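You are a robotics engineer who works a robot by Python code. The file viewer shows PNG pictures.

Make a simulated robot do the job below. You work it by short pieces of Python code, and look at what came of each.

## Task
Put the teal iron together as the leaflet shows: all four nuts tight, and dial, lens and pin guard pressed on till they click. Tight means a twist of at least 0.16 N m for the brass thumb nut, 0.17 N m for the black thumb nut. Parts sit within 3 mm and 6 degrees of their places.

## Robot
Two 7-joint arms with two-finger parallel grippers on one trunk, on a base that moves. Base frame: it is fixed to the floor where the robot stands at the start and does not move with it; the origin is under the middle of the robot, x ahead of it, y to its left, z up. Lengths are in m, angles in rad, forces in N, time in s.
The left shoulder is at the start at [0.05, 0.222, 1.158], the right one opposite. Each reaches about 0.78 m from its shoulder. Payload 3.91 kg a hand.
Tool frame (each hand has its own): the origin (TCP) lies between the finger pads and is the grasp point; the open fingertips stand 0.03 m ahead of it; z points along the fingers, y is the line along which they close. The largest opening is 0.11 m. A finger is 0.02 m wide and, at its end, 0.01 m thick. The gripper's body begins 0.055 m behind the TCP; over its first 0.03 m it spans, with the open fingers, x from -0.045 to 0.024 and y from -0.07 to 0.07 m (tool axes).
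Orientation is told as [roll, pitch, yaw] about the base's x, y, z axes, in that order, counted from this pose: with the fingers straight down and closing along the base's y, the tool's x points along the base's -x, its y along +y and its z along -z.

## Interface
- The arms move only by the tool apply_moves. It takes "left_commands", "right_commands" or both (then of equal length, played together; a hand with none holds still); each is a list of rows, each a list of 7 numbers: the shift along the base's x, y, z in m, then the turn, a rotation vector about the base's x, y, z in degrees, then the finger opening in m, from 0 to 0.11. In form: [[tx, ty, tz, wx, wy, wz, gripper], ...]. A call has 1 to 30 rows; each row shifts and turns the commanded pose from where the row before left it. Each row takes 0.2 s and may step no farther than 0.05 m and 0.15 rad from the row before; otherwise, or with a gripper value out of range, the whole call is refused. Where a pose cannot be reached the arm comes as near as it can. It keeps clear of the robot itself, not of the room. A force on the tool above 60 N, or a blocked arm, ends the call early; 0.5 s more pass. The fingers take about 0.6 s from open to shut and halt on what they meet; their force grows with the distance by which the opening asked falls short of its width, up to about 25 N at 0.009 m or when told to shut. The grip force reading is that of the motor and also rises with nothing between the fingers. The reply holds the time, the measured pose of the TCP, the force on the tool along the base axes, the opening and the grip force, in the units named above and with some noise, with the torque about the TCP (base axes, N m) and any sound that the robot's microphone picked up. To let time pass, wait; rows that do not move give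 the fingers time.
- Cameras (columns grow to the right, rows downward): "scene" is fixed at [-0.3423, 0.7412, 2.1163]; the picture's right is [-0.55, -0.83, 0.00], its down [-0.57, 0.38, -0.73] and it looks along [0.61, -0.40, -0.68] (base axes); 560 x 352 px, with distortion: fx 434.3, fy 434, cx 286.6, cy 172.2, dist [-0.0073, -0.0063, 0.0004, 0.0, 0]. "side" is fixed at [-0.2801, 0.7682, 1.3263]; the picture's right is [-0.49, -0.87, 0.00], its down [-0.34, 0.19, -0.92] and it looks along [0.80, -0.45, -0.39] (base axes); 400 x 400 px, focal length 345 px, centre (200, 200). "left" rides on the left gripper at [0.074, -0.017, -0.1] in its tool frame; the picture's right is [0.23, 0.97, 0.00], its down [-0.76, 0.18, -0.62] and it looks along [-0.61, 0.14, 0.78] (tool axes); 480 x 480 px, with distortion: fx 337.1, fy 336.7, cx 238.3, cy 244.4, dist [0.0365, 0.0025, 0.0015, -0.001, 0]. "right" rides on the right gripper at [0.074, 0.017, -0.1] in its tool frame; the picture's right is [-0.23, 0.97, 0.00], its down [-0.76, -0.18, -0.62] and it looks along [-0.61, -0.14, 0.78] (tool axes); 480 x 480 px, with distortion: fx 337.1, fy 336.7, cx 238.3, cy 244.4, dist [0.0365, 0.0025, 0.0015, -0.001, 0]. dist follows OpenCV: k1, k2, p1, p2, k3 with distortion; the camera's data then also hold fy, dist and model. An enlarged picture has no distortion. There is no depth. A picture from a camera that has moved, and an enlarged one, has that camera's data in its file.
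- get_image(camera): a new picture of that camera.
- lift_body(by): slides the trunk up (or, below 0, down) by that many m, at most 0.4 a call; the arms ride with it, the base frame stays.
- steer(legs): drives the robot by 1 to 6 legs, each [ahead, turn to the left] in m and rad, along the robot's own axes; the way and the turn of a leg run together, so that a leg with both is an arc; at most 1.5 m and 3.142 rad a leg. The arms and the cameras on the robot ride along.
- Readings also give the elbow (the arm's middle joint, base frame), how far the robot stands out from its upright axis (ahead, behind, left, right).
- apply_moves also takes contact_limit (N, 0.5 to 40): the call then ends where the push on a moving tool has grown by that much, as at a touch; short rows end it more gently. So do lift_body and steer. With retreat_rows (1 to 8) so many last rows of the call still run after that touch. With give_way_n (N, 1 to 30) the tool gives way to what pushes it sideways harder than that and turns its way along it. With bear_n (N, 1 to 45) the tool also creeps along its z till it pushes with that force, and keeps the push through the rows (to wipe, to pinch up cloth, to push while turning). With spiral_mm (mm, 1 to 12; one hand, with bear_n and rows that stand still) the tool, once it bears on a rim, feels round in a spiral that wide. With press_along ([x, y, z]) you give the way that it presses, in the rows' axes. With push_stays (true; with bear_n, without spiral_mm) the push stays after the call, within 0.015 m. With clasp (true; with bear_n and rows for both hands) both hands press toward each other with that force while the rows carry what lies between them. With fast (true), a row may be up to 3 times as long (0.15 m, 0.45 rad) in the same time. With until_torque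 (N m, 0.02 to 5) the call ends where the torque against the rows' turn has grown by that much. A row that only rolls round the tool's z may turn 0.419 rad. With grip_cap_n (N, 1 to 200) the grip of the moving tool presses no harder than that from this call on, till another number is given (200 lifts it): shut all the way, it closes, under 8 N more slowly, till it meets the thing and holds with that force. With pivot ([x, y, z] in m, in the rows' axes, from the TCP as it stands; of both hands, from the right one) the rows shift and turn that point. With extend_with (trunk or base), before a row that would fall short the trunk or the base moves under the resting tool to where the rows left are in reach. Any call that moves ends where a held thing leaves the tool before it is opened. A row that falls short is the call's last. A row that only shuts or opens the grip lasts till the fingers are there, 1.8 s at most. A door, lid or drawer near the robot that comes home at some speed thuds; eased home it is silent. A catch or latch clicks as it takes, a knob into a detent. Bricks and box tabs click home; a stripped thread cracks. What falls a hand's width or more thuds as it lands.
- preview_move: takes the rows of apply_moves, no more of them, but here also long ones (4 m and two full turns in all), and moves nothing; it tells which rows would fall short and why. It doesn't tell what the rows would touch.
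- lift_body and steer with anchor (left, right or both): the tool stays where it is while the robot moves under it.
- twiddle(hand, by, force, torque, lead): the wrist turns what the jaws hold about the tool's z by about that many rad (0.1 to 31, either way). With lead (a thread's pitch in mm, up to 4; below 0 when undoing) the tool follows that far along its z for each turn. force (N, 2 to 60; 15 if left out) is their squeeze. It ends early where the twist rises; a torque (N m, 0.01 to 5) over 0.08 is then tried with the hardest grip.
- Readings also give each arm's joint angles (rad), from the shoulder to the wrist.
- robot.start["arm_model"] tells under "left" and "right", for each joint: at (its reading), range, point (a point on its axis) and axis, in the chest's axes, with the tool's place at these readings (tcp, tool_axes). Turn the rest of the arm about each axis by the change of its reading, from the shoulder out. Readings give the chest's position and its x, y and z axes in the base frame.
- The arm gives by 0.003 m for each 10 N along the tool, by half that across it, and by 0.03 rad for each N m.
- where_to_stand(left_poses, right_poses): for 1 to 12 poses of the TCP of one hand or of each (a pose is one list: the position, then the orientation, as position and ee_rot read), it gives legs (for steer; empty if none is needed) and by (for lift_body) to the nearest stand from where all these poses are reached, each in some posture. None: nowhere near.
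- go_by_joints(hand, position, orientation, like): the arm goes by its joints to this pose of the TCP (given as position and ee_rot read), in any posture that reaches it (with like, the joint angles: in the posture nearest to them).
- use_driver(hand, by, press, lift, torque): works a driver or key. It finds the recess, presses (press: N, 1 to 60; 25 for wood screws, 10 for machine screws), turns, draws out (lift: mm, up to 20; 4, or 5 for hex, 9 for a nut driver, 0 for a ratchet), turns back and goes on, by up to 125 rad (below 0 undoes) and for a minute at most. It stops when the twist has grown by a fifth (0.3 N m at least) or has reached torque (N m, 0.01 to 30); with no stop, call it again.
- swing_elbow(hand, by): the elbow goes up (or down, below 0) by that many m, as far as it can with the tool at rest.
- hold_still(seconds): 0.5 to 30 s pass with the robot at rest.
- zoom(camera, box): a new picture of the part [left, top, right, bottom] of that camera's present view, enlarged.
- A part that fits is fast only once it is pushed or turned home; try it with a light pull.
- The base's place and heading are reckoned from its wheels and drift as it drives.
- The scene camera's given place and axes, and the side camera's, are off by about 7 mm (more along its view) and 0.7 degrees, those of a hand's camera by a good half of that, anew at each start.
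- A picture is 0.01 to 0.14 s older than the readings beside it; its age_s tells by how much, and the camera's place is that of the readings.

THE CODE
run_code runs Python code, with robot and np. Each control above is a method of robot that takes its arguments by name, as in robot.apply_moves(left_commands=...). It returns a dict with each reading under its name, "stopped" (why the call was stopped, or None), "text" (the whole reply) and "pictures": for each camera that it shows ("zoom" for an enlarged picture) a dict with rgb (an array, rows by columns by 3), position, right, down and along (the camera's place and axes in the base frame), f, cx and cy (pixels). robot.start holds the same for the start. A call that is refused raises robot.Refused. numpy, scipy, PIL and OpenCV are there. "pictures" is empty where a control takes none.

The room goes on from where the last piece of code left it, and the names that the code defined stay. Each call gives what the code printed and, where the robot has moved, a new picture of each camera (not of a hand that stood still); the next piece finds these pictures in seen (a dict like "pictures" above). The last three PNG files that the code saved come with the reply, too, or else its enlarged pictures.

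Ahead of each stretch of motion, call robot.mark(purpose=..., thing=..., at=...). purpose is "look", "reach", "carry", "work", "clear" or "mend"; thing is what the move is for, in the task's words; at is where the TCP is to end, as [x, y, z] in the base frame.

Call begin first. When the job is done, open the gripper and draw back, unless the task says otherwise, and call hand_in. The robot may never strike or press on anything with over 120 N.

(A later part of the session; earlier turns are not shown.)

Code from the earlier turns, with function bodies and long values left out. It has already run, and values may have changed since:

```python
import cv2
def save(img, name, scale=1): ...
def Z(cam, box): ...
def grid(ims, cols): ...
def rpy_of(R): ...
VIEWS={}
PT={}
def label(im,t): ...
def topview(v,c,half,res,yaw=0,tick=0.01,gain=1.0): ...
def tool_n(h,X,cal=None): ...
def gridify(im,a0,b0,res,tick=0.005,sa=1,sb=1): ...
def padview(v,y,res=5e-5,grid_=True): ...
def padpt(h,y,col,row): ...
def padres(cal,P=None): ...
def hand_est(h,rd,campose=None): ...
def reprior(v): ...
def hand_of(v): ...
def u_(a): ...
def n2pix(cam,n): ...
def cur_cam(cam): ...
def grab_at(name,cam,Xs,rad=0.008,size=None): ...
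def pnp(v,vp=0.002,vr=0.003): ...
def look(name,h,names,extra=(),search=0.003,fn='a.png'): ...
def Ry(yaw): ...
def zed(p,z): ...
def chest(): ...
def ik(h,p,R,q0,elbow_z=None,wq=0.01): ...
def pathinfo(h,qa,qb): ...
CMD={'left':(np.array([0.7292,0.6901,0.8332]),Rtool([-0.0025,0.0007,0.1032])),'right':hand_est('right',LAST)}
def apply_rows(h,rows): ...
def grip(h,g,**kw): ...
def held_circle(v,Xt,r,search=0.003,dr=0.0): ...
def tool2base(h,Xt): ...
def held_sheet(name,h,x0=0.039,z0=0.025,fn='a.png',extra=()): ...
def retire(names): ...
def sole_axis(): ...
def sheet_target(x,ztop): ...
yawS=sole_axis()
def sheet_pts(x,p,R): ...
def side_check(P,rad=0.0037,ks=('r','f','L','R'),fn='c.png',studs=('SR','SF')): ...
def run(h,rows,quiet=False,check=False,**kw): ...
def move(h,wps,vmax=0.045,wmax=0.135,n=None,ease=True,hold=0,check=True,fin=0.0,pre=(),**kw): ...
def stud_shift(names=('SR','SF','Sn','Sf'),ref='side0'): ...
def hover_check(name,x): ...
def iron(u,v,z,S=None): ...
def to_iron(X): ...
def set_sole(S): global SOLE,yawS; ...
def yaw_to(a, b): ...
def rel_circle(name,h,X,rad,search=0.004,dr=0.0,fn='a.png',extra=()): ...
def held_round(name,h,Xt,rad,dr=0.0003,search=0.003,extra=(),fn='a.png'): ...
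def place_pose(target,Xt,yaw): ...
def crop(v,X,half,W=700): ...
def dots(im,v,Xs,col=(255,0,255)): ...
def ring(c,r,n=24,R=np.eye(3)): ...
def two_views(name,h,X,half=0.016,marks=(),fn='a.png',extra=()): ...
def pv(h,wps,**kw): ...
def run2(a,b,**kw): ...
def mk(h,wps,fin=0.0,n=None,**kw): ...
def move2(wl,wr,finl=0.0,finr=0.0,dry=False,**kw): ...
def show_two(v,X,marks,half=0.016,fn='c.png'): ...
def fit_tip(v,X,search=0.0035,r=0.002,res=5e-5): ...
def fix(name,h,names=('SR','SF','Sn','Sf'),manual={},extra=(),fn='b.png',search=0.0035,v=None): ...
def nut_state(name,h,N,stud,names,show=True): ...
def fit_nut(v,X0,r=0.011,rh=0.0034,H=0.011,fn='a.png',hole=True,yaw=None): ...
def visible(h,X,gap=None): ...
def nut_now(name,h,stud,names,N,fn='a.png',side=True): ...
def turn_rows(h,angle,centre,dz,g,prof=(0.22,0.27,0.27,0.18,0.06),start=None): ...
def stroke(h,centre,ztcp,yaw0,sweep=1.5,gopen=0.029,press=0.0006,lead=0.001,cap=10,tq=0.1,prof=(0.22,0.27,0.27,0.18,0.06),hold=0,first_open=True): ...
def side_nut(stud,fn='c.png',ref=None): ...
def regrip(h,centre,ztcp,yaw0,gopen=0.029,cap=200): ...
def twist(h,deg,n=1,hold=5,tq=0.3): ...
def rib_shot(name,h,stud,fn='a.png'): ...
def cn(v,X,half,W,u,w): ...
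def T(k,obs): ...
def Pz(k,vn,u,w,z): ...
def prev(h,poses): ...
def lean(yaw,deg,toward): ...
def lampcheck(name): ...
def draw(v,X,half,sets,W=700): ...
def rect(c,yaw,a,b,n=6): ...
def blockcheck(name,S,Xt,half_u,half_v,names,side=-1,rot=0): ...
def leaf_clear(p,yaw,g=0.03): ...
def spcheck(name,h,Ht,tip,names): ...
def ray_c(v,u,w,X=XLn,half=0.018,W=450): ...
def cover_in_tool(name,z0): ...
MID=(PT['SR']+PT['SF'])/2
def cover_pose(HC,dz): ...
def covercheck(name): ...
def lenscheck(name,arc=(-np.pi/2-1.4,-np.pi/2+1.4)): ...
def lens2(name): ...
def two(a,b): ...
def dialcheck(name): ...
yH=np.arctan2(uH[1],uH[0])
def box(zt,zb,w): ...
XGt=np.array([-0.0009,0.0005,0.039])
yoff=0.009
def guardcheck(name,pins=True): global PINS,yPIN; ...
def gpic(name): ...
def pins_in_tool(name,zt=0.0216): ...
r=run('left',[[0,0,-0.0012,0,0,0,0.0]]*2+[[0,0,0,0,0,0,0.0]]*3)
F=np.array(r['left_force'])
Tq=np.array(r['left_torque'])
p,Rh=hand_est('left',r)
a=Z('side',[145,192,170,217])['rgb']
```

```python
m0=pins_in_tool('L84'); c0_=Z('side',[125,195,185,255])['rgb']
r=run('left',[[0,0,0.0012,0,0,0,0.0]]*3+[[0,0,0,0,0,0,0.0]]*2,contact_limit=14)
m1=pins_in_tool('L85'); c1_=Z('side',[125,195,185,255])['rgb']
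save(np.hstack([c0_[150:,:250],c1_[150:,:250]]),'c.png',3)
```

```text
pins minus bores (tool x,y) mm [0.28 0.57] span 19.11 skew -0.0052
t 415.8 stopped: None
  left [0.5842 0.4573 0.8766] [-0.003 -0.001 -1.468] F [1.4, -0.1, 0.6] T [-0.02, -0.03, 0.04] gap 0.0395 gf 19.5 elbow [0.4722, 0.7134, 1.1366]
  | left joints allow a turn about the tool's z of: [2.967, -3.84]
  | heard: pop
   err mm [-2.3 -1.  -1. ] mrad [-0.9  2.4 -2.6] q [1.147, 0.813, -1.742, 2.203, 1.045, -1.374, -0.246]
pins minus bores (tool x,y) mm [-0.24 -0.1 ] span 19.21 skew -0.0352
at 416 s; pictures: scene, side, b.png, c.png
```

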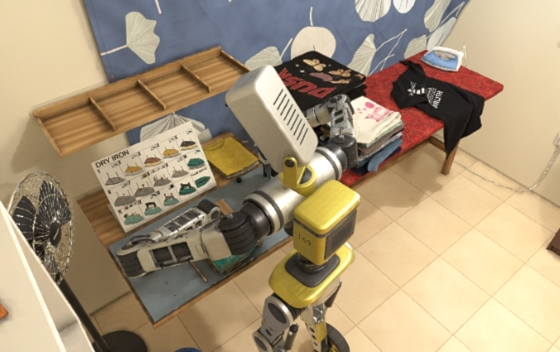

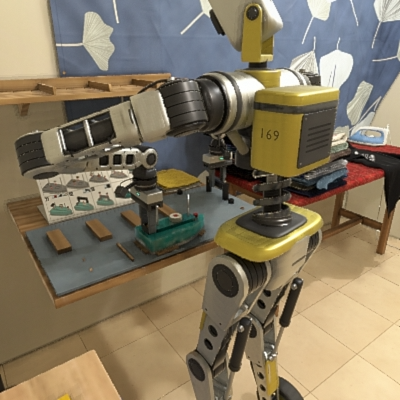

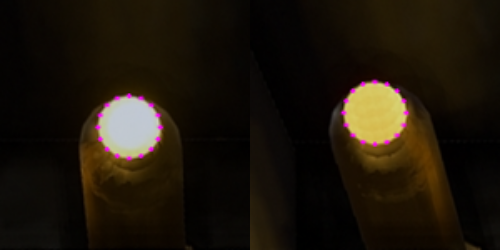

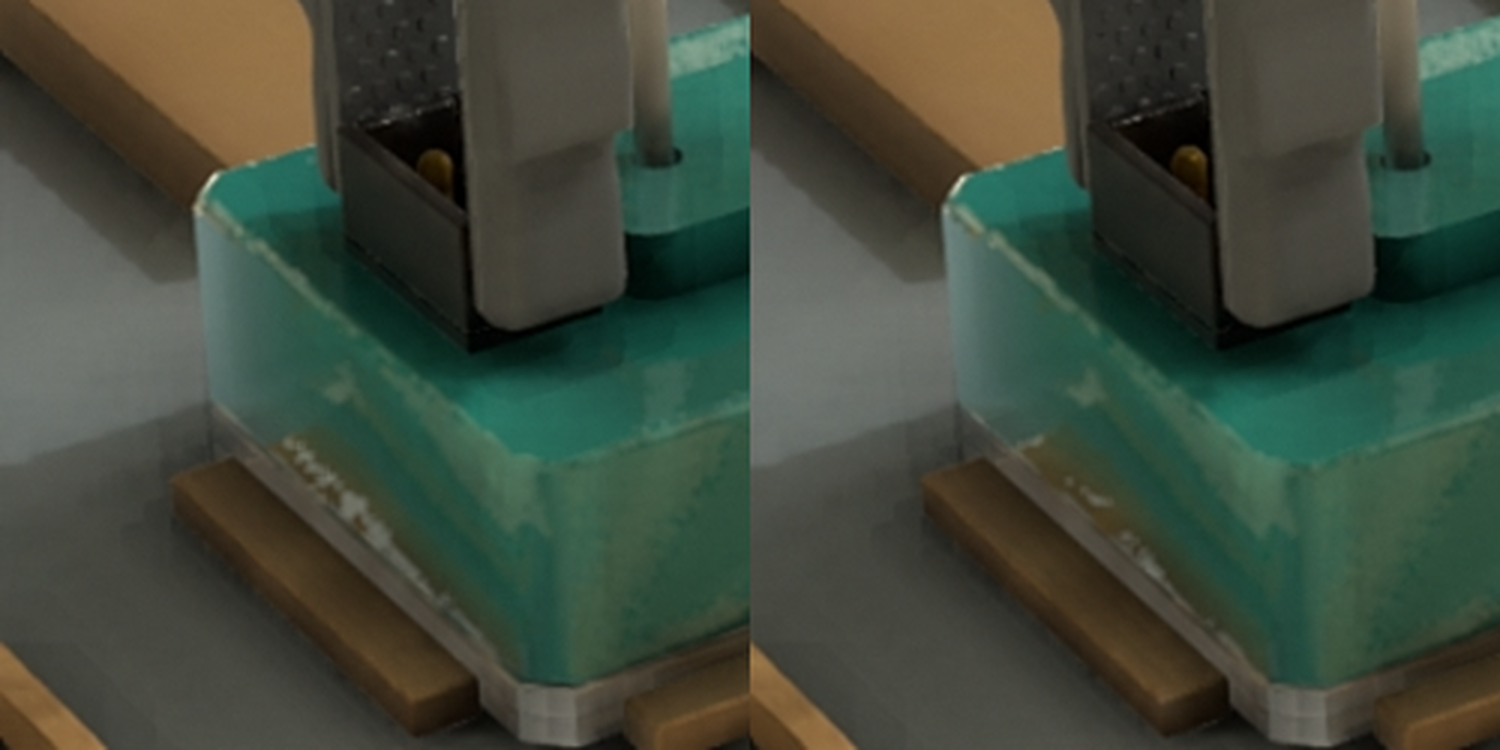

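```python
robot.mark(purpose='mend',thing='pin guard',at=(CMD['left'][0]+[0,0,0.007]).tolist())
r=run('left',[[0.0003,0,0.002,0,0,0,0.0],[0,0,0.0025,0,0,0,0.0],[0,0,0.0025,0,0,0,0.0]],contact_limit=4)
gpic('L86')
```

```text
t 416.7 stopped: None
  left [0.5827 0.4572 0.8824] [-0.003 -0.001 -1.468] F [0.0, -0.3, -0.9] T [0.03, 0.01, 0.01] gap 0.0395 gf 20.6 elbow [0.4733, 0.7129, 1.135]
  | left joints allow a turn about the tool's z of: [2.967, -3.84]
   err mm [-3.6 -0.8 -2. ] mrad [-0.8  2.3 -2.2] q [1.157, 0.819, -1.733, 2.217, 1.059, -1.386, -0.244]
underside [0.5844 0.4558 0.8445] minus pins [ -2.4  -0.3 -10.3]
at 417 s; pictures: scene, left, side, a.png, c.png
```

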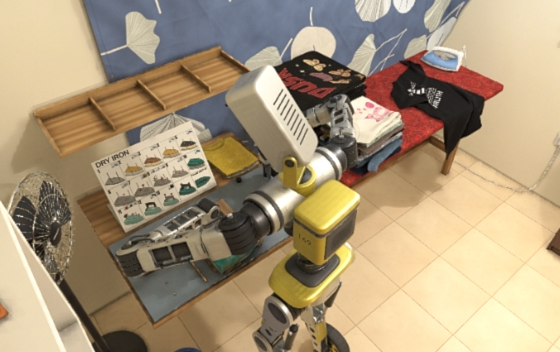

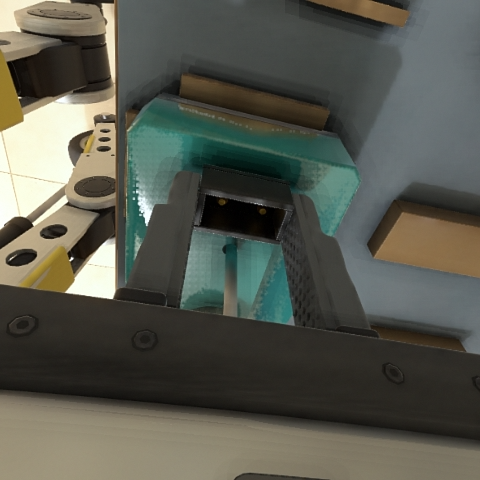

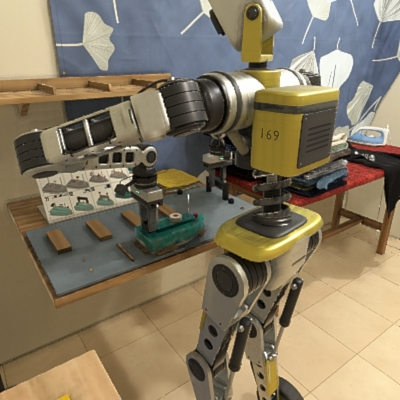

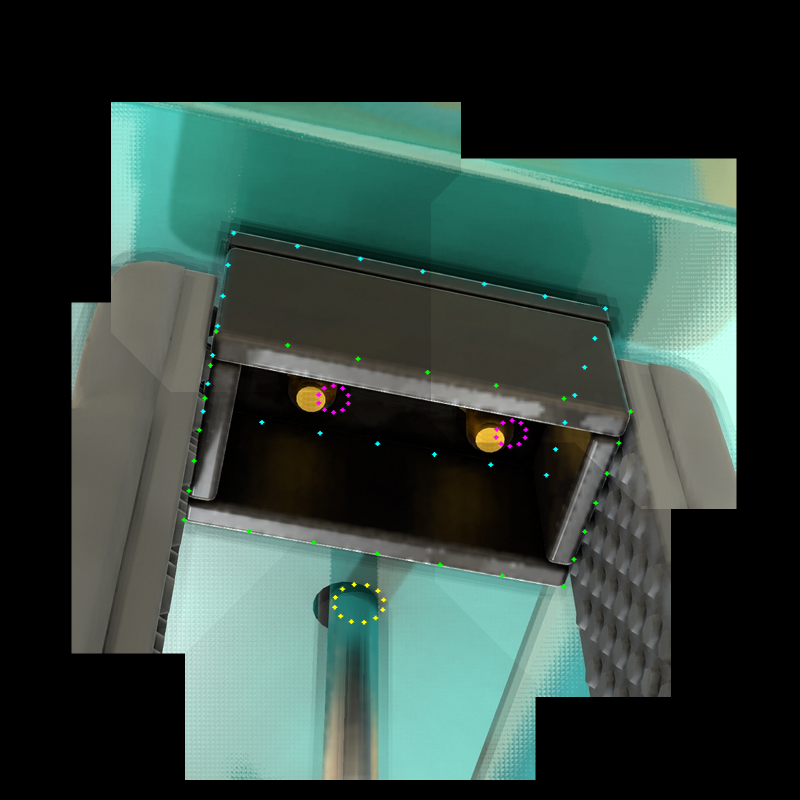

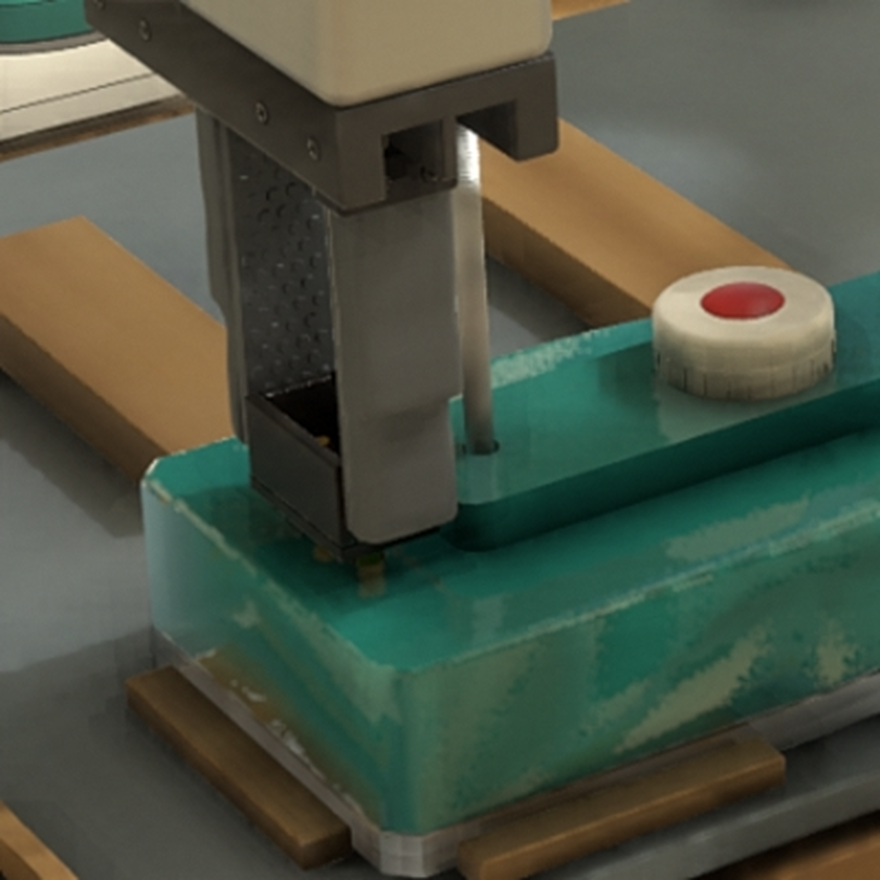

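```python
ims=[]
for n,dz in (('L80',0),('L81',0),('L83',0),('L84',0),('L85',0.0003),('L86',0.0068)):
    v=VIEWS[n]; p,Rh=hand_of(v); X=p+Rh@(XGt+[-0.032,0,-0.011+dz]); y=rpy_of(Rh)[2]+yoff
    ims.append(label(topview(v,X,0.007,3.5e-5,yaw=y,tick=0.001,gain=1.3),n))
save(grid(ims,3),'a.png')
```

```text
at 417 s; pictures: a.png
```

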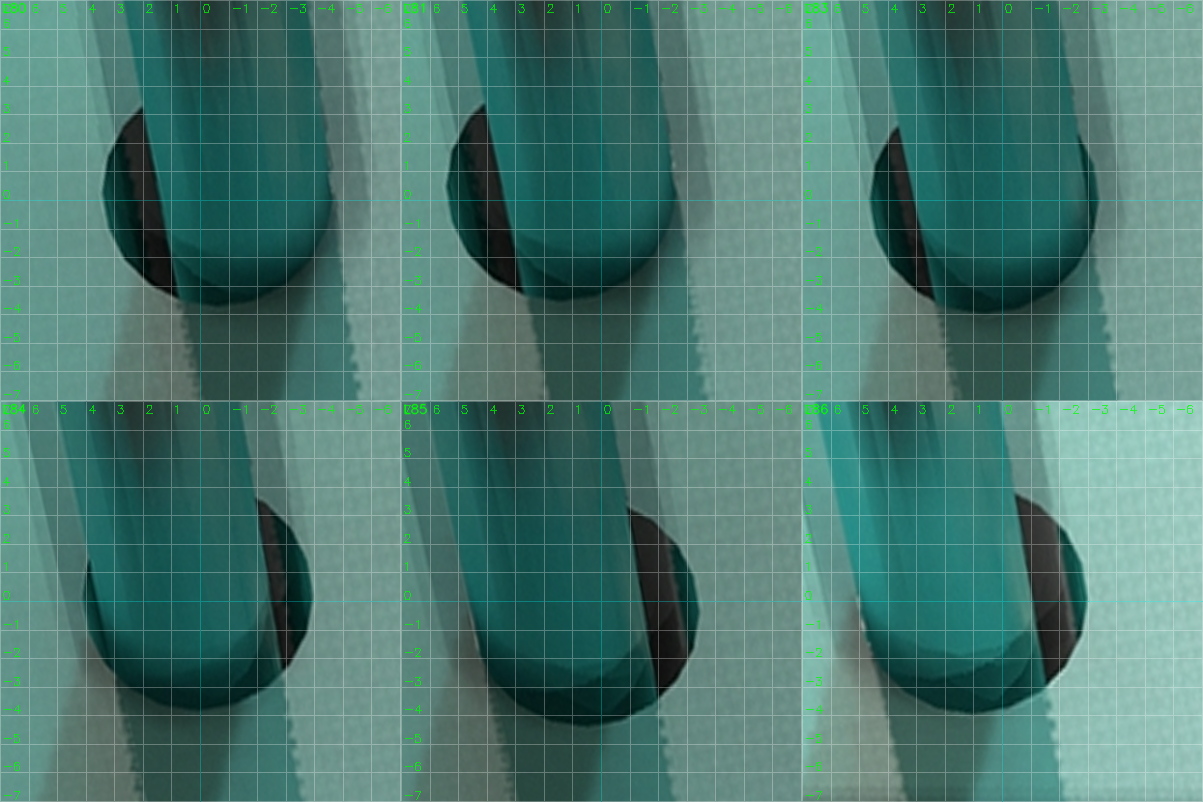

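```python
robot.mark(purpose='work',thing='pin guard',at=(CMD['left'][0]-[0,0,0.008]).tolist())
r=run('left',[[0,0,-0.003,0,0,0,0.0],[0,0,-0.0025,0,0,0,0.0],[0,0,-0.0015,0,0,0,0.0]],contact_limit=4)
def galign(name):
    m=pins_in_tool(name); v=VIEWS[name]; p,Rh=hand_of(v); dz=(p+Rh@XGt)[2]-0.8374; print('underside over deck mm',round(dz*1000,1))
    X=p+Rh@(XGt+[-0.032,0,-0.011+max(dz,0)]); y=rpy_of(Rh)[2]+yoff
    save(topview(v,X,0.007,2.5e-5,yaw=y,tick=0.001,gain=1.3),'a.png')
galign('L87')
```

```text
t 417.6 stopped: None
  left [0.5849 0.4569 0.8769] [-0.003 -0.001 -1.468] F [-0.5, 1.4, 3.0] T [-0.08, -0.12, -0.05] gap 0.0395 gf 19.9 elbow [0.47, 0.7138, 1.1337]
  | left joints allow a turn about the tool's z of: [2.967, -3.84]
  | heard: snap
   err mm [-1.9 -1.1 -1.1] mrad [-0.7  2.4 -3.1] q [1.145, 0.812, -1.74, 2.199, 1.045, -1.374, -0.25]
pins minus bores (tool x,y) mm [0.16 0.59] span 19.15 skew -0.0085
underside over deck mm 0.9
at 418 s; pictures: scene, left, side, b.png, a.png
```

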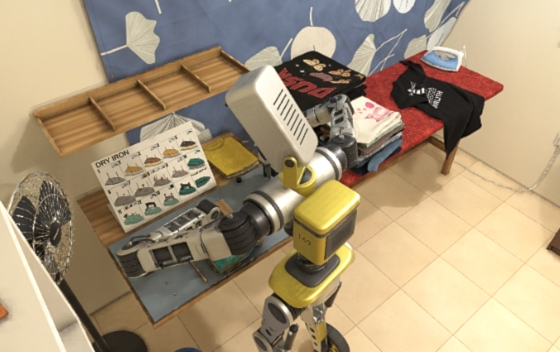

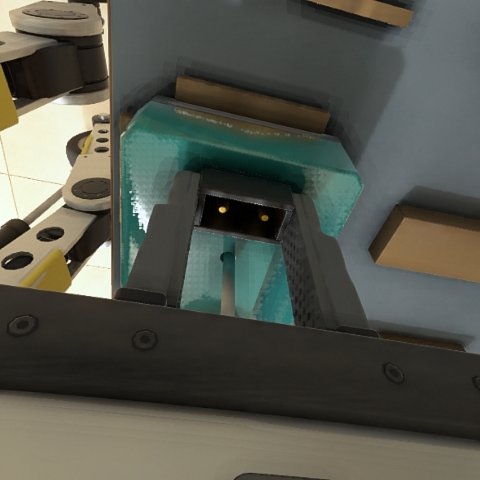

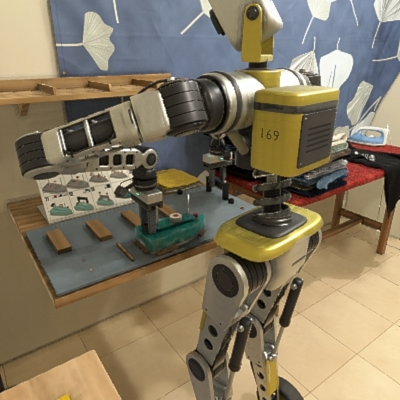

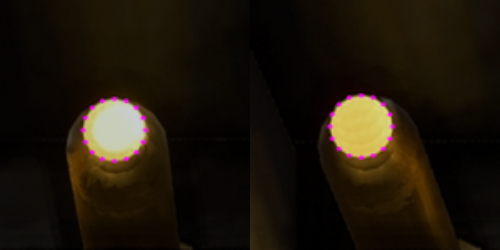

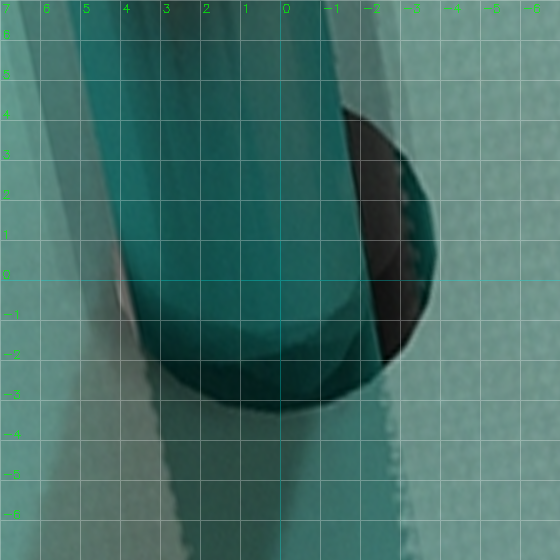

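```python
c0_=Z('side',[125,195,185,255])['rgb']
r=run('left',[[0.0008,-0.0002,0.0008,0,0,0,0.0],[0.0006,0,0.0008,0,0,0,0.0],[0.0002,0,0.0007,0,0,0,0.0],[0,0,0,0,0,0,0.0],[0,0,0,0,0,0,0.0]],contact_limit=6)
galign('L88'); c1_=Z('side',[125,195,185,255])['rgb']
save(np.hstack([c0_[150:,:250],c1_[150:,:250]]),'c.png',3)
```

```text
t 418.9 stopped: None
  left [0.5849 0.4573 0.8789] [-0.001  0.006 -1.465] F [-0.6, -1.5, -1.4] T [0.18, 0.03, 0.01] gap 0.0395 gf 20.3 elbow [0.475, 0.7115, 1.1341]
  | left joints allow a turn about the tool's z of: [2.967, -3.84]
   err mm [-3.2 -1.2 -1.8] mrad [ 4.7  2.5 -0.6] q [1.148, 0.806, -1.738, 2.199, 1.049, -1.382, -0.244]
pins minus bores (tool x,y) mm [ 1.19 -0.04] span 18.84 skew -0.0073
underside over deck mm 2.6
at 419 s; pictures: scene, side, b.png, a.png, c.png
```

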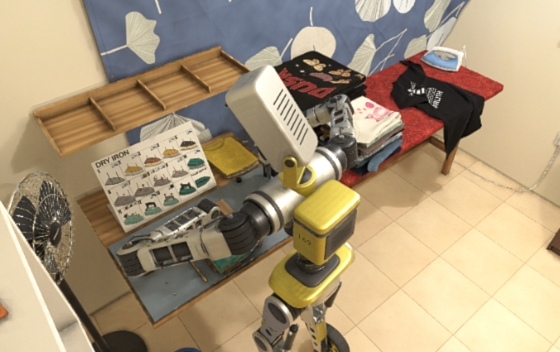

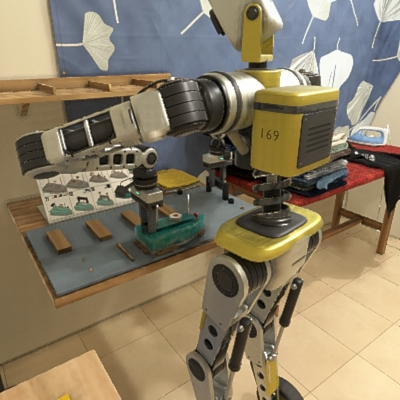

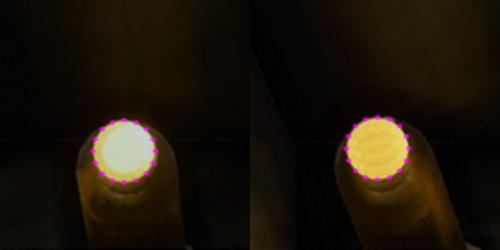

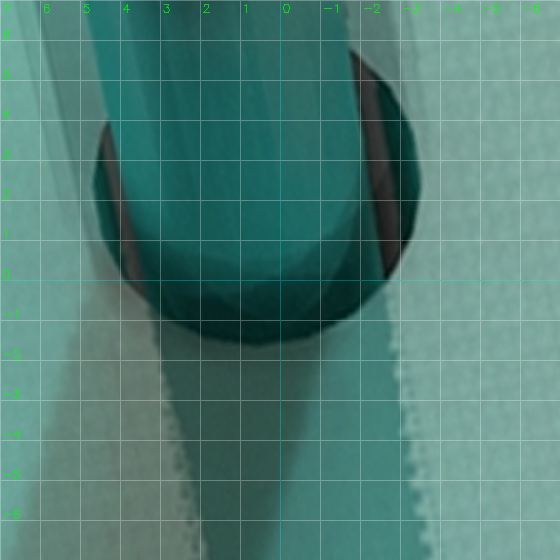

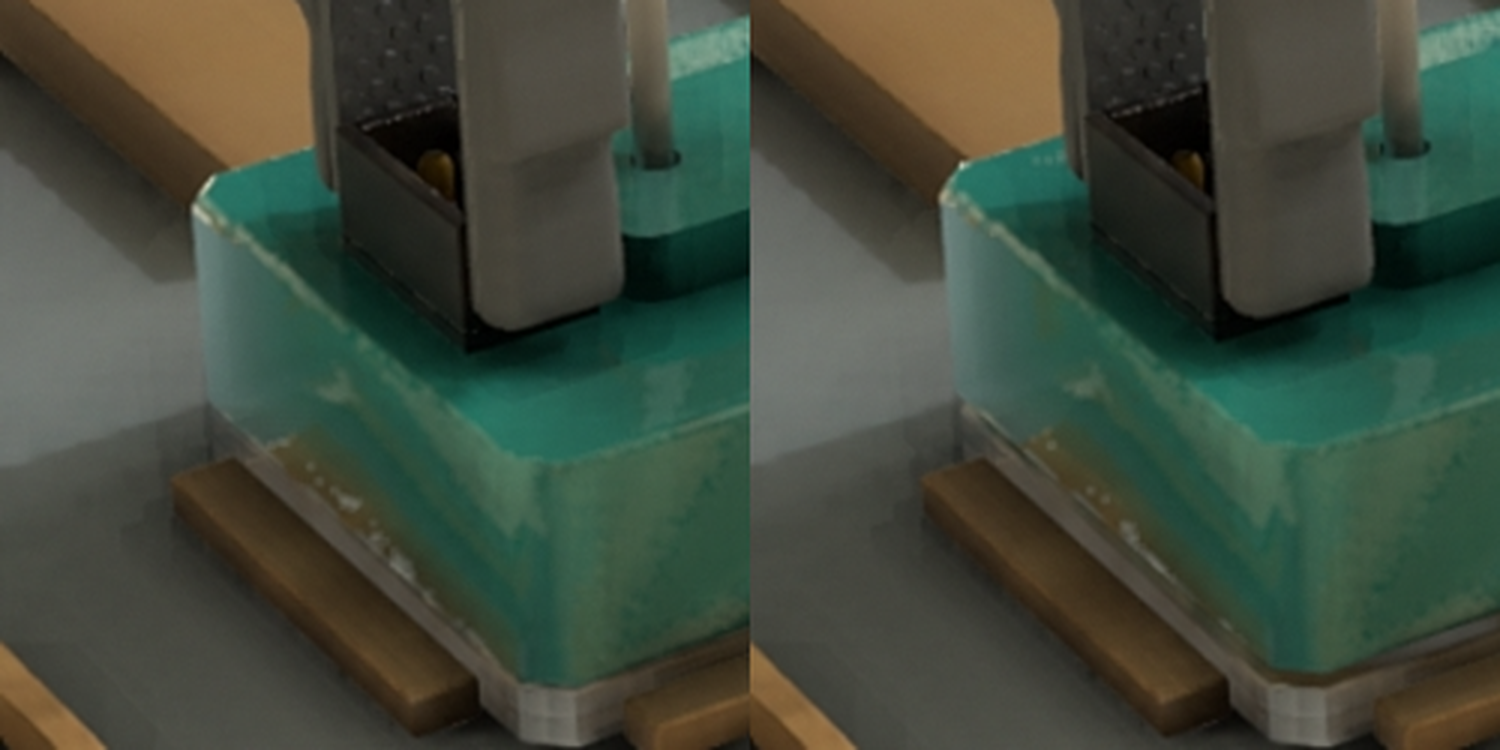

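```python
robot.mark(purpose='clear',thing='pin guard',at=(CMD['left'][0]-[0.001,0,0.0018]).tolist())
r=run('left',[[-0.0006,0,-0.001,0,0,0,0.0],[-0.0003,0,-0.0008,0,0,0,0.0],[0,0,0,0,0,0,0.054]])
gpic('L89')
save(Z('side',[130,195,210,275])['rgb'],'c.png',2.2)
```

```text
t 419.8 stopped: None
  left [0.5849 0.4566 0.8773] [-0.001  0.004 -1.467] F [-0.3, -0.4, 0.5] T [-0.01, 0.0, 0.03] gap 0.0534 gf 0.0 elbow [0.471, 0.7135, 1.1301]
  | left joints allow a turn about the tool's z of: [2.967, -3.84]
   err mm [-2.7 -0.8 -1.4] mrad [ 3.3  2.2 -1.6] q [1.145, 0.812, -1.74, 2.199, 1.045, -1.377, -0.248]
underside [0.5857 0.4562 0.8386] minus pins [ -1.1   0.1 -16.2]
at 420 s; pictures: scene, left, side, a.png, c.png
```

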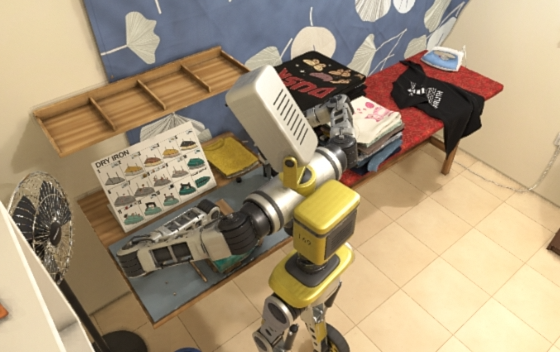

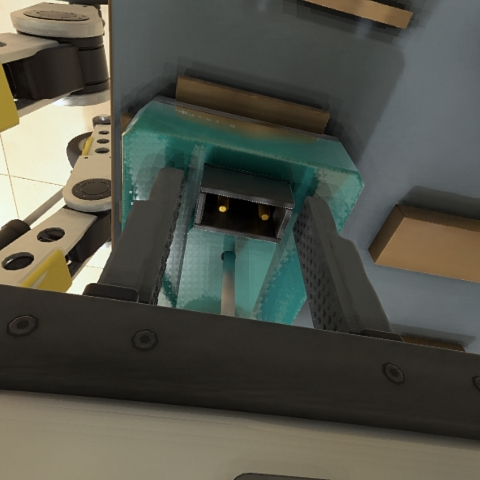

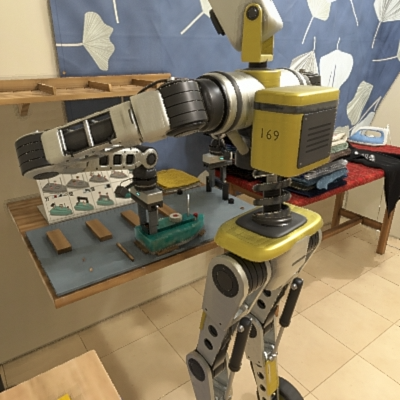

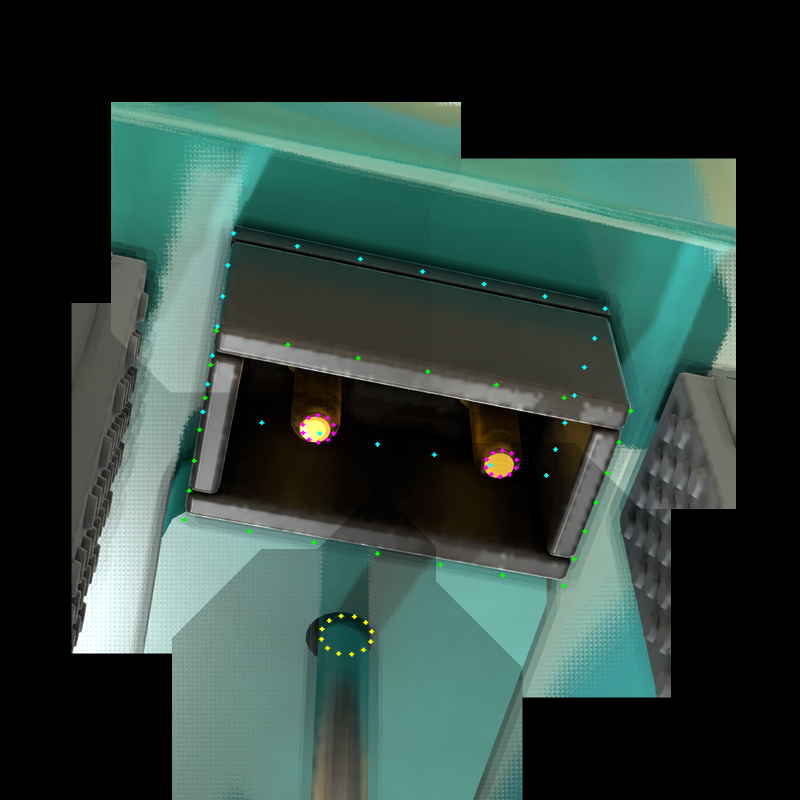

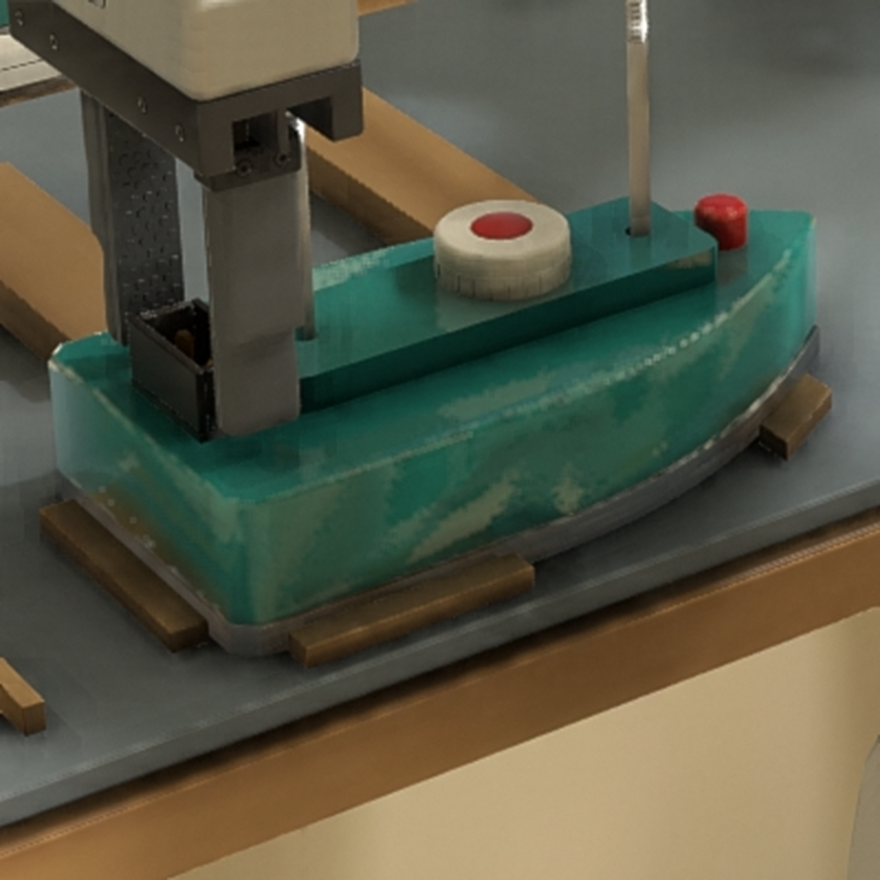

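```python
pl=CMD['left'][0]; REST=np.array([0.625,0.63,0.94])
rl_=mk('left',[(pl+[0.001,0.002,0.03],None,0.054),(np.array([0.595,0.52,0.93]),None,0.054),(REST,None,0.054)])
rr_=[[0,0,0,0,0,0,0.0]]*len(rl_)
t=robot.preview_move(left_commands=rl_,right_commands=rr_)['text']; assert 'every row is in reach' in t,t
robot.mark(purpose='clear',thing='pin guard',at=REST.tolist())
r=run2(rl_,rr_,grip_cap_n=200)
def handle_in_tool(name,z0=0.0095):
    Xn=np.array([0.0536,0,z0]); Xf=np.array([-0.0564,0,z0-0.0009])
    v=grab_at(name,'right',[tool2base('right',Xn),tool2base('right',Xf+[0.008,0,0])],rad=0.015)
    Xa,ra,vis1,nn=held_circle(v,Xn,0.0037,0.003,0.0); Xb,rb,vis2,nn=held_circle(v,Xn,0.0127,0.003,0.0006)
    p,Rh=hand_of(v); y=rpy_of(Rh)[2]
    save(np.hstack([cv2.resize(vis1,(500,500)),cv2.resize(vis2,(500,500)),cv2.resize(topview(v,p+Rh@Xf,0.016,6.4e-5,yaw=y,tick=0.002,gain=2),(500,500))]),'a.png')
    print('near bore',np.round(Xa*1000,2),'near post',np.round(Xb*1000,2),'diam',round(rb*2000,2)); return Xa,v
Hn,v=handle_in_tool('R79'); print(hand_of(v)[0],rpy_of(hand_of(v)[1])); stud_shift()
```

```text
t 421.5 stopped: None
  left [0.6221 0.6269 0.9381] [-0.003  0.002 -1.466] F [0.6, -0.1, -0.2] T [-0.01, 0.04, 0.01] gap 0.0534 gf 0.2 elbow [0.3751, 0.7614, 1.1924]
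  right [0.8229 0.0683 0.8646] [0.005 0.008 0.1  ] F [-0.3, 0.0, -1.2] T [0.02, 0.06, 0.0] gap 0.0246 gf 24.7 elbow [0.6749, -0.1429, 1.1867]
  | left joints allow a turn about the tool's z of: [2.094, -3.84]
  | right joints allow a turn about the tool's z of: [5.236, -0.698]
[1.292, 1.222, -1.592, 2.011, 1.361, -1.36, -0.904] [1.389, 0.949, -1.902, 1.663, -1.726, 1.107, -2.229]
near bore [53.29 -0.01  9.5 ] near post [53.29  0.    9.5 ] diam 25.9
[0.823  0.0679 0.865 ] [0.0047 0.0075 0.1007]
stud shift across side view {'SR': (0.0, 0.96), 'SF': (-0.13, 0.91), 'Sn': (-3.68, 0.16), 'Sf': (-1.18, 0.35)}
at 421 s; pictures: scene, right, left, side, a.png
```

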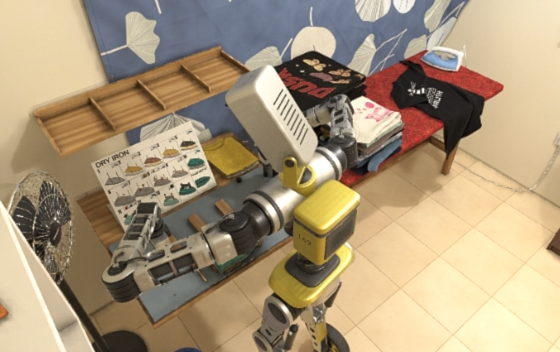

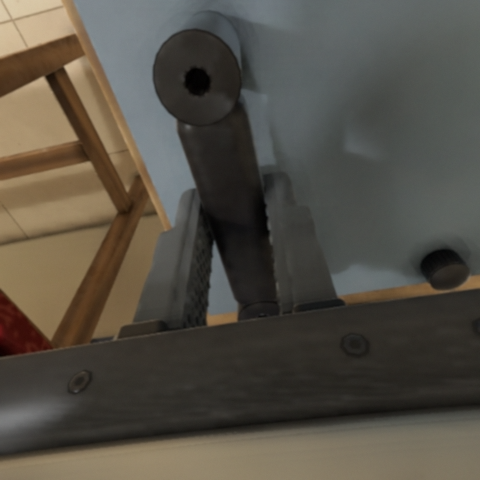

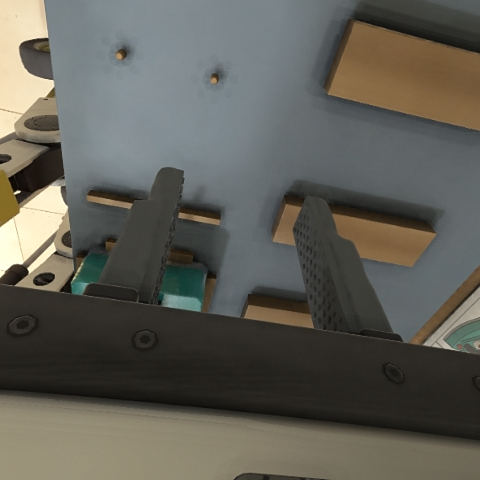

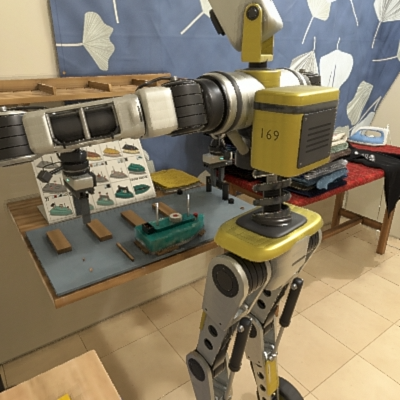

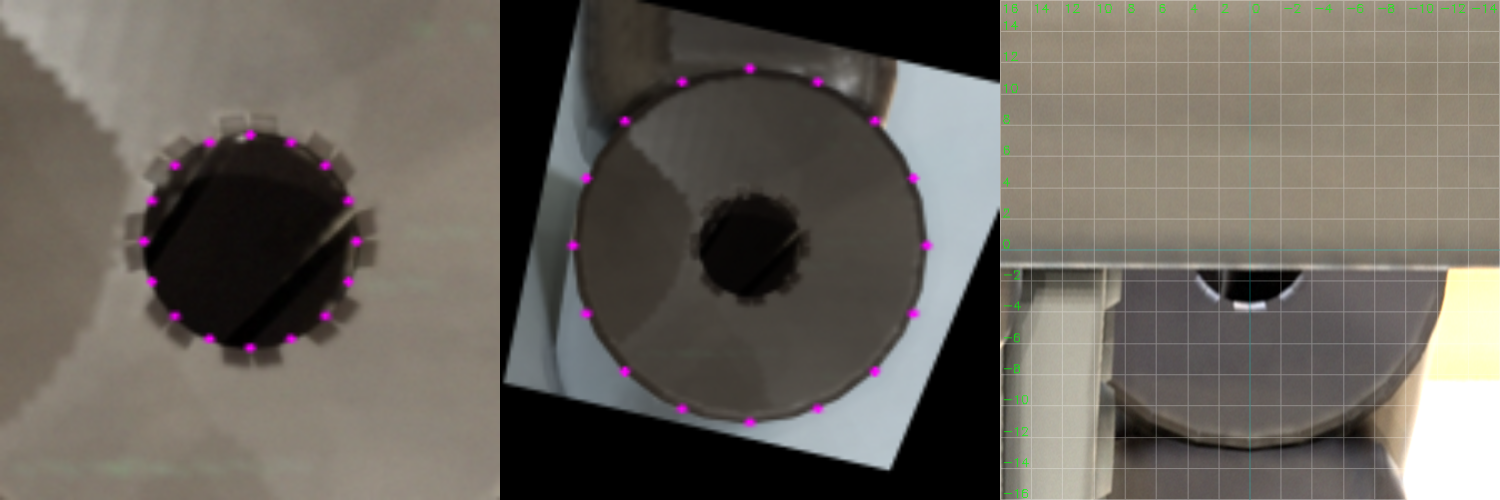

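```python
ph,Rh0=hand_of(v)
down_t=Rh0.T@np.array([0,0,-1.0]); along_t=-np.array([1,0,0.0])+down_t*down_t[0]; along_t/=np.linalg.norm(along_t)
HB={'SR':Hn+down_t*0.0645,'SF':Hn+along_t*0.110+down_t*0.0645}; print(HB)
yt=yawS
pt,Rt=place_pose(MID+[0,0,0.008],(HB['SR']+HB['SF'])/2,yt); pt=pt-[0.0005,0.0005,0]
pa=CMD['right'][0]
wps=[(pa+[-0.002,0.004,0.055],None,0.0),(np.array([0.775,0.17,0.985]),Ry(-0.35),0.0),(np.array([0.67,0.325,1.022]),Ry(-1.2),0.0),(zed(pt,1.02),Rt,0.0),(pt,Rt,0.0)]
rows=mk('right',wps,fin=0.012,wmax=0.125)
b_=pa.copy(); y_=yH
for b in rows: b_=b_+b[:3]; y_+=np.radians(b[5]); print(np.round(b_,3),round(y_,2))
robot.mark(purpose='carry',thing='handle',at=pt.tolist())
r=run('right',rows,check=True)
Hn2,v=handle_in_tool('R80')
def hcheck(name):
    v=grab_at(name,'right',[iron(-0.012,s*0.02,0.8485) for s in(-1,1)]+[iron(0.01,s*0.04,0.8374) for s in (-1,1)],rad=0.014); p,Rh=hand_of(v)
    for s in ('SR','SF'): print(s,'post bottom minus tip mm (raw)',np.round((p+Rh@HB[s]-PT[s])*1000,2))
    save(topview(v,iron(0.0,0,0.8485),0.034,8e-5,yaw=yawS,tick=0.002,gain=1.5),'b.png')
    vs=grab_at('side7','side',[PT['SR'],PT['SF']],rad=0.025)
    save(np.hstack([cv2.resize(draw(vs,PT[s]+[0,0,0.005],0.022,[ring(PT[s],0.002,10),ring(p+Rh@HB[s],0.013,30)],W=600),(600,600)) for s in ('SR','SF')]),'c.png'); return v
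v=hcheck('R80b')
```

```text
{'SR': array([ 0.0528, -0.0003,  0.074 ]), 'SF': array([-0.0572, -0.0003,  0.0732])}
[0.824 0.069 0.886] 0.1
[0.822 0.074 0.924] 0.08
[0.814 0.091 0.947] -0.04
[0.8   0.12  0.965] -0.15
[0.785 0.151 0.978] -0.27
[0.771 0.177 0.988] -0.39
[0.759 0.2   0.995] -0.5
[0.747 0.221 1.003] -0.62
[0.734 0.243 1.009] -0.74
[0.721 0.263 1.014] -0.85
[0.706 0.284 1.019] -0.97
[0.689 0.305 1.021] -1.09
[0.669 0.326 1.022] -1.2
[0.636 0.349 1.022] -1.31
[0.601 0.369 1.021] -1.41
[0.595 0.372 1.017] -1.46
[0.595 0.372 1.01 ] -1.46
[0.595 0.372 1.007] -1.46
[0.595 0.372 1.005] -1.46
t 425.6 stopped: None
  right [0.5954 0.3713 1.0038] [ 0.004  0.009 -1.464] F [0.2, 0.1, -2.2] T [-0.01, 0.0, 0.05] gap 0.0246 gf 24.7 elbow [0.7261, 0.1171, 1.237]
  | right joints allow a turn about the tool's z of: [2.443, -3.316]
   err mm [-0.6 -0.7 -0.8] mrad [ 8.7 -2.1  0.5] q [1.621, 0.047, -1.71, 1.922, -1.576, 1.419, 0.44]
near bore [53.31  0.08  9.5 ] near post [53.3   0.02  9.5 ] diam 25.9
SR post bottom minus tip mm (raw) [-1.28 -0.38  7.63]
SF post bottom minus tip mm (raw) [-1.22 -0.38  7.49]
at 426 s; pictures: scene, right, side, a.png, b.png, c.png
```

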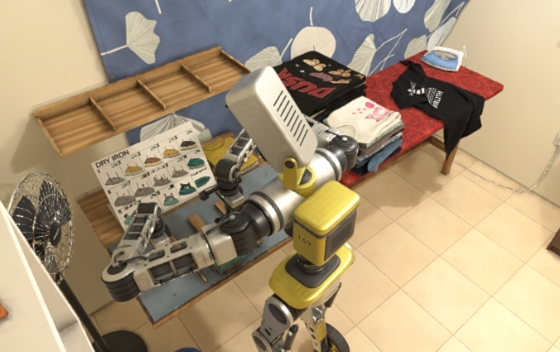

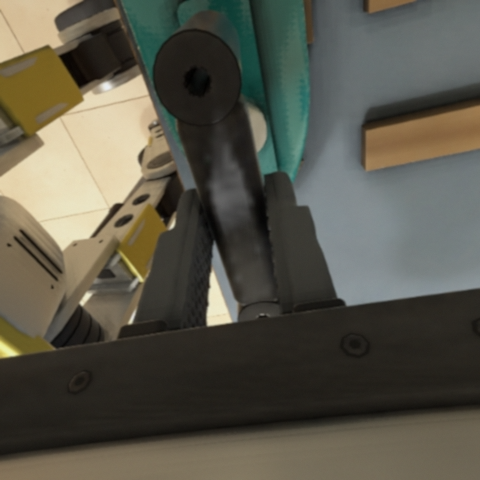

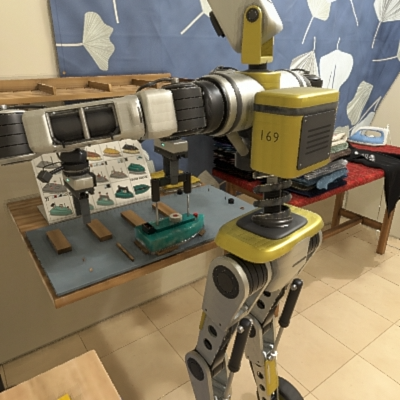

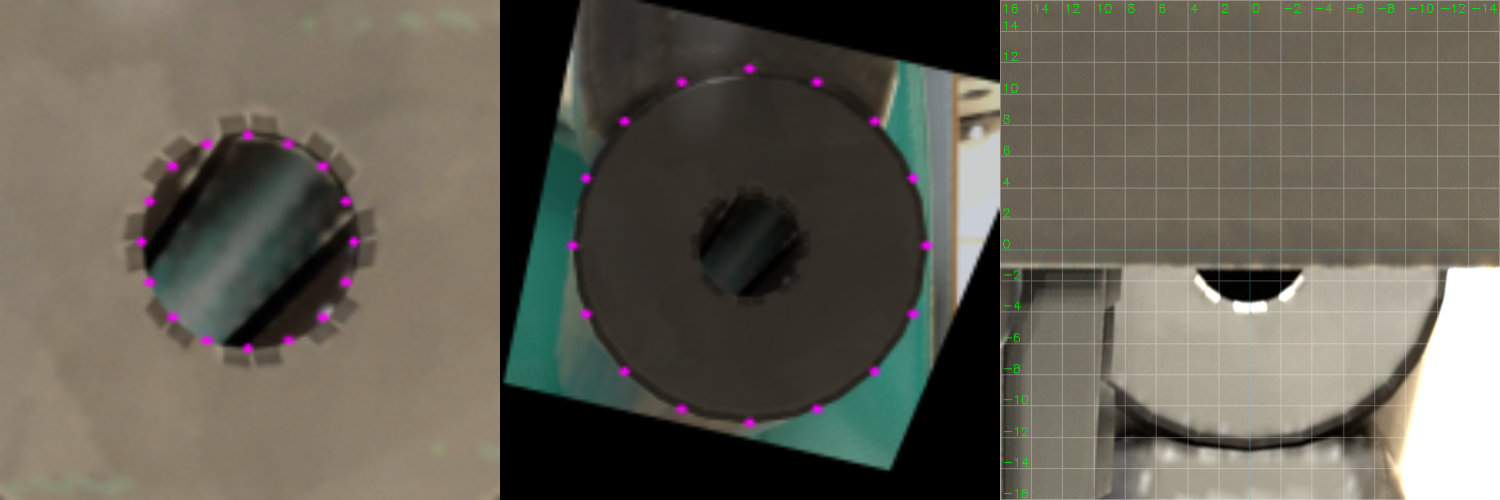

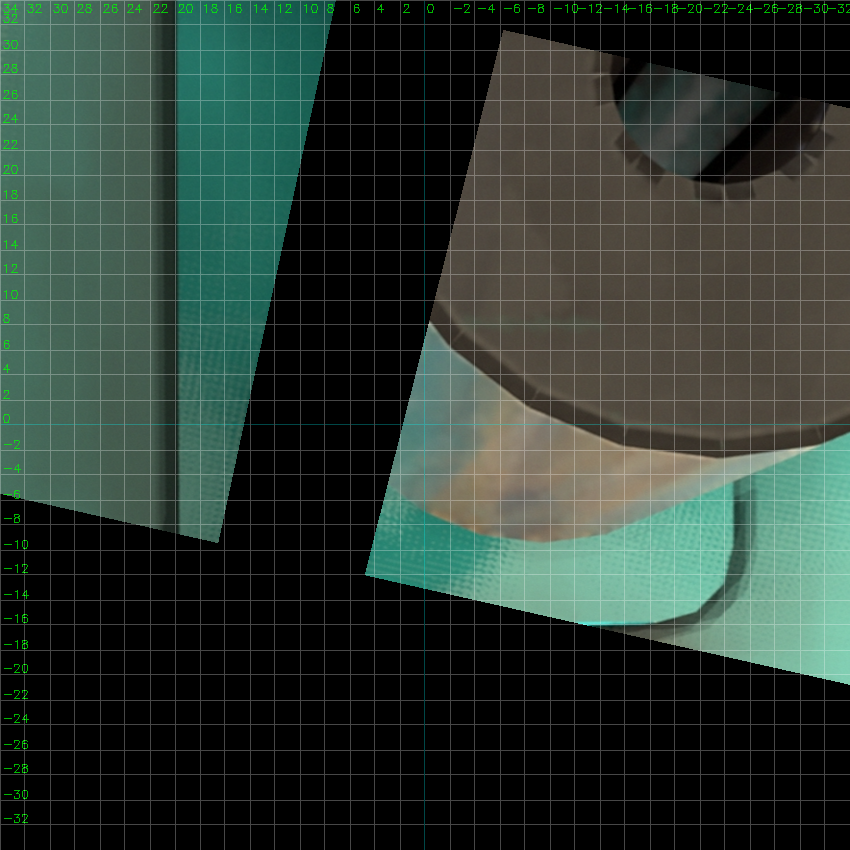

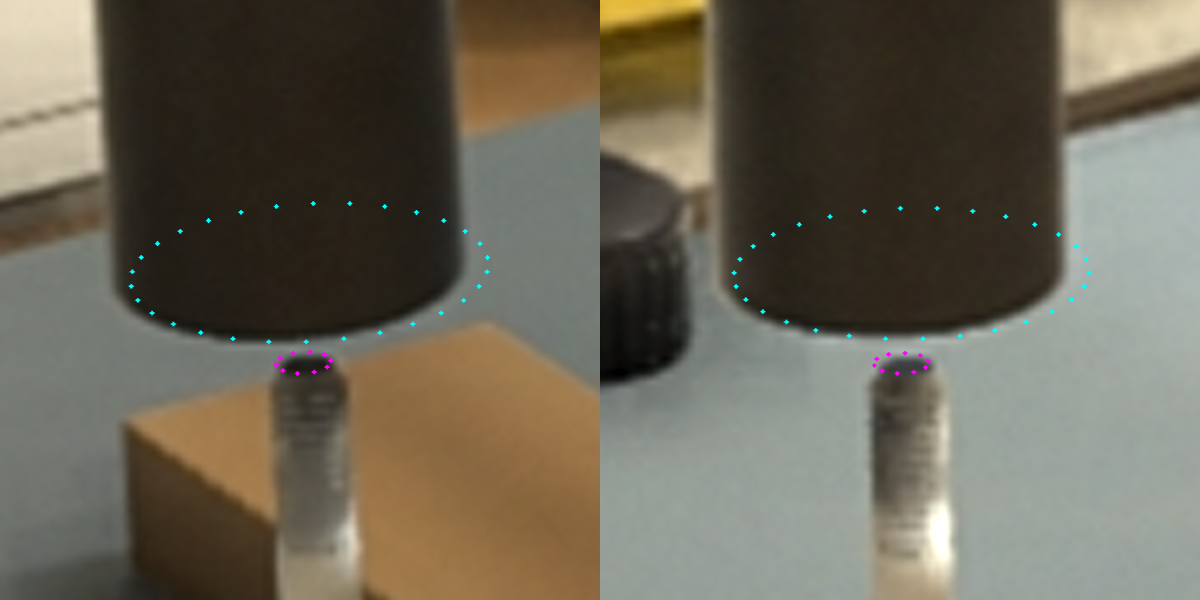

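```python
p,Rh=hand_of(v); dw=Rh@down_t; print('posts lean',np.round(dw*1000,1))
w=np.cross(dw,[0,0,-1.0])*0.7; arm=Rh@((HB['SR']+HB['SF'])/2); d=np.array([-0.0003,-0.0006,0])-np.cross(w,arm); print(np.degrees(w),d)
r=run('right',[list(d+[0,0,-0.003])+list(np.degrees(w))+[0.0],[0,0,-0.003,0,0,0,0.0],[0,0,-0.002,0,0,0,0.0],[0,0,-0.002,0,0,0,0.0],[0,0,-0.004,0,0,0,0.0],[0,0,-0.005,0,0,0,0.0]],contact_limit=3.5)
v=hcheck('R81')
```

```text
posts lean [   -1.5     1.2 -1000. ]
[-0.0473 -0.0619 -0.    ] [-0.0004 -0.0005 -0.    ]
t 427.2 stopped: None
  right [0.5941 0.3715 0.9844] [ 0.004  0.007 -1.462] F [-0.5, 0.3, -1.8] T [0.01, -0.01, -0.01] gap 0.0246 gf 24.8 elbow [0.7279, 0.1207, 1.2267]
  | right joints allow a turn about the tool's z of: [2.618, -3.316]
   err mm [-1.1 -0.4 -0.9] mrad [ 7.6 -1.4  1.3] q [1.59, 0.042, -1.749, 1.916, -1.618, 1.393, 0.445]
SR post bottom minus tip mm (raw) [ -2.11  -1.39 -11.35]
SF post bottom minus tip mm (raw) [ -1.94  -1.38 -11.26]
at 427 s; pictures: scene, right, side, b.png, c.png
```

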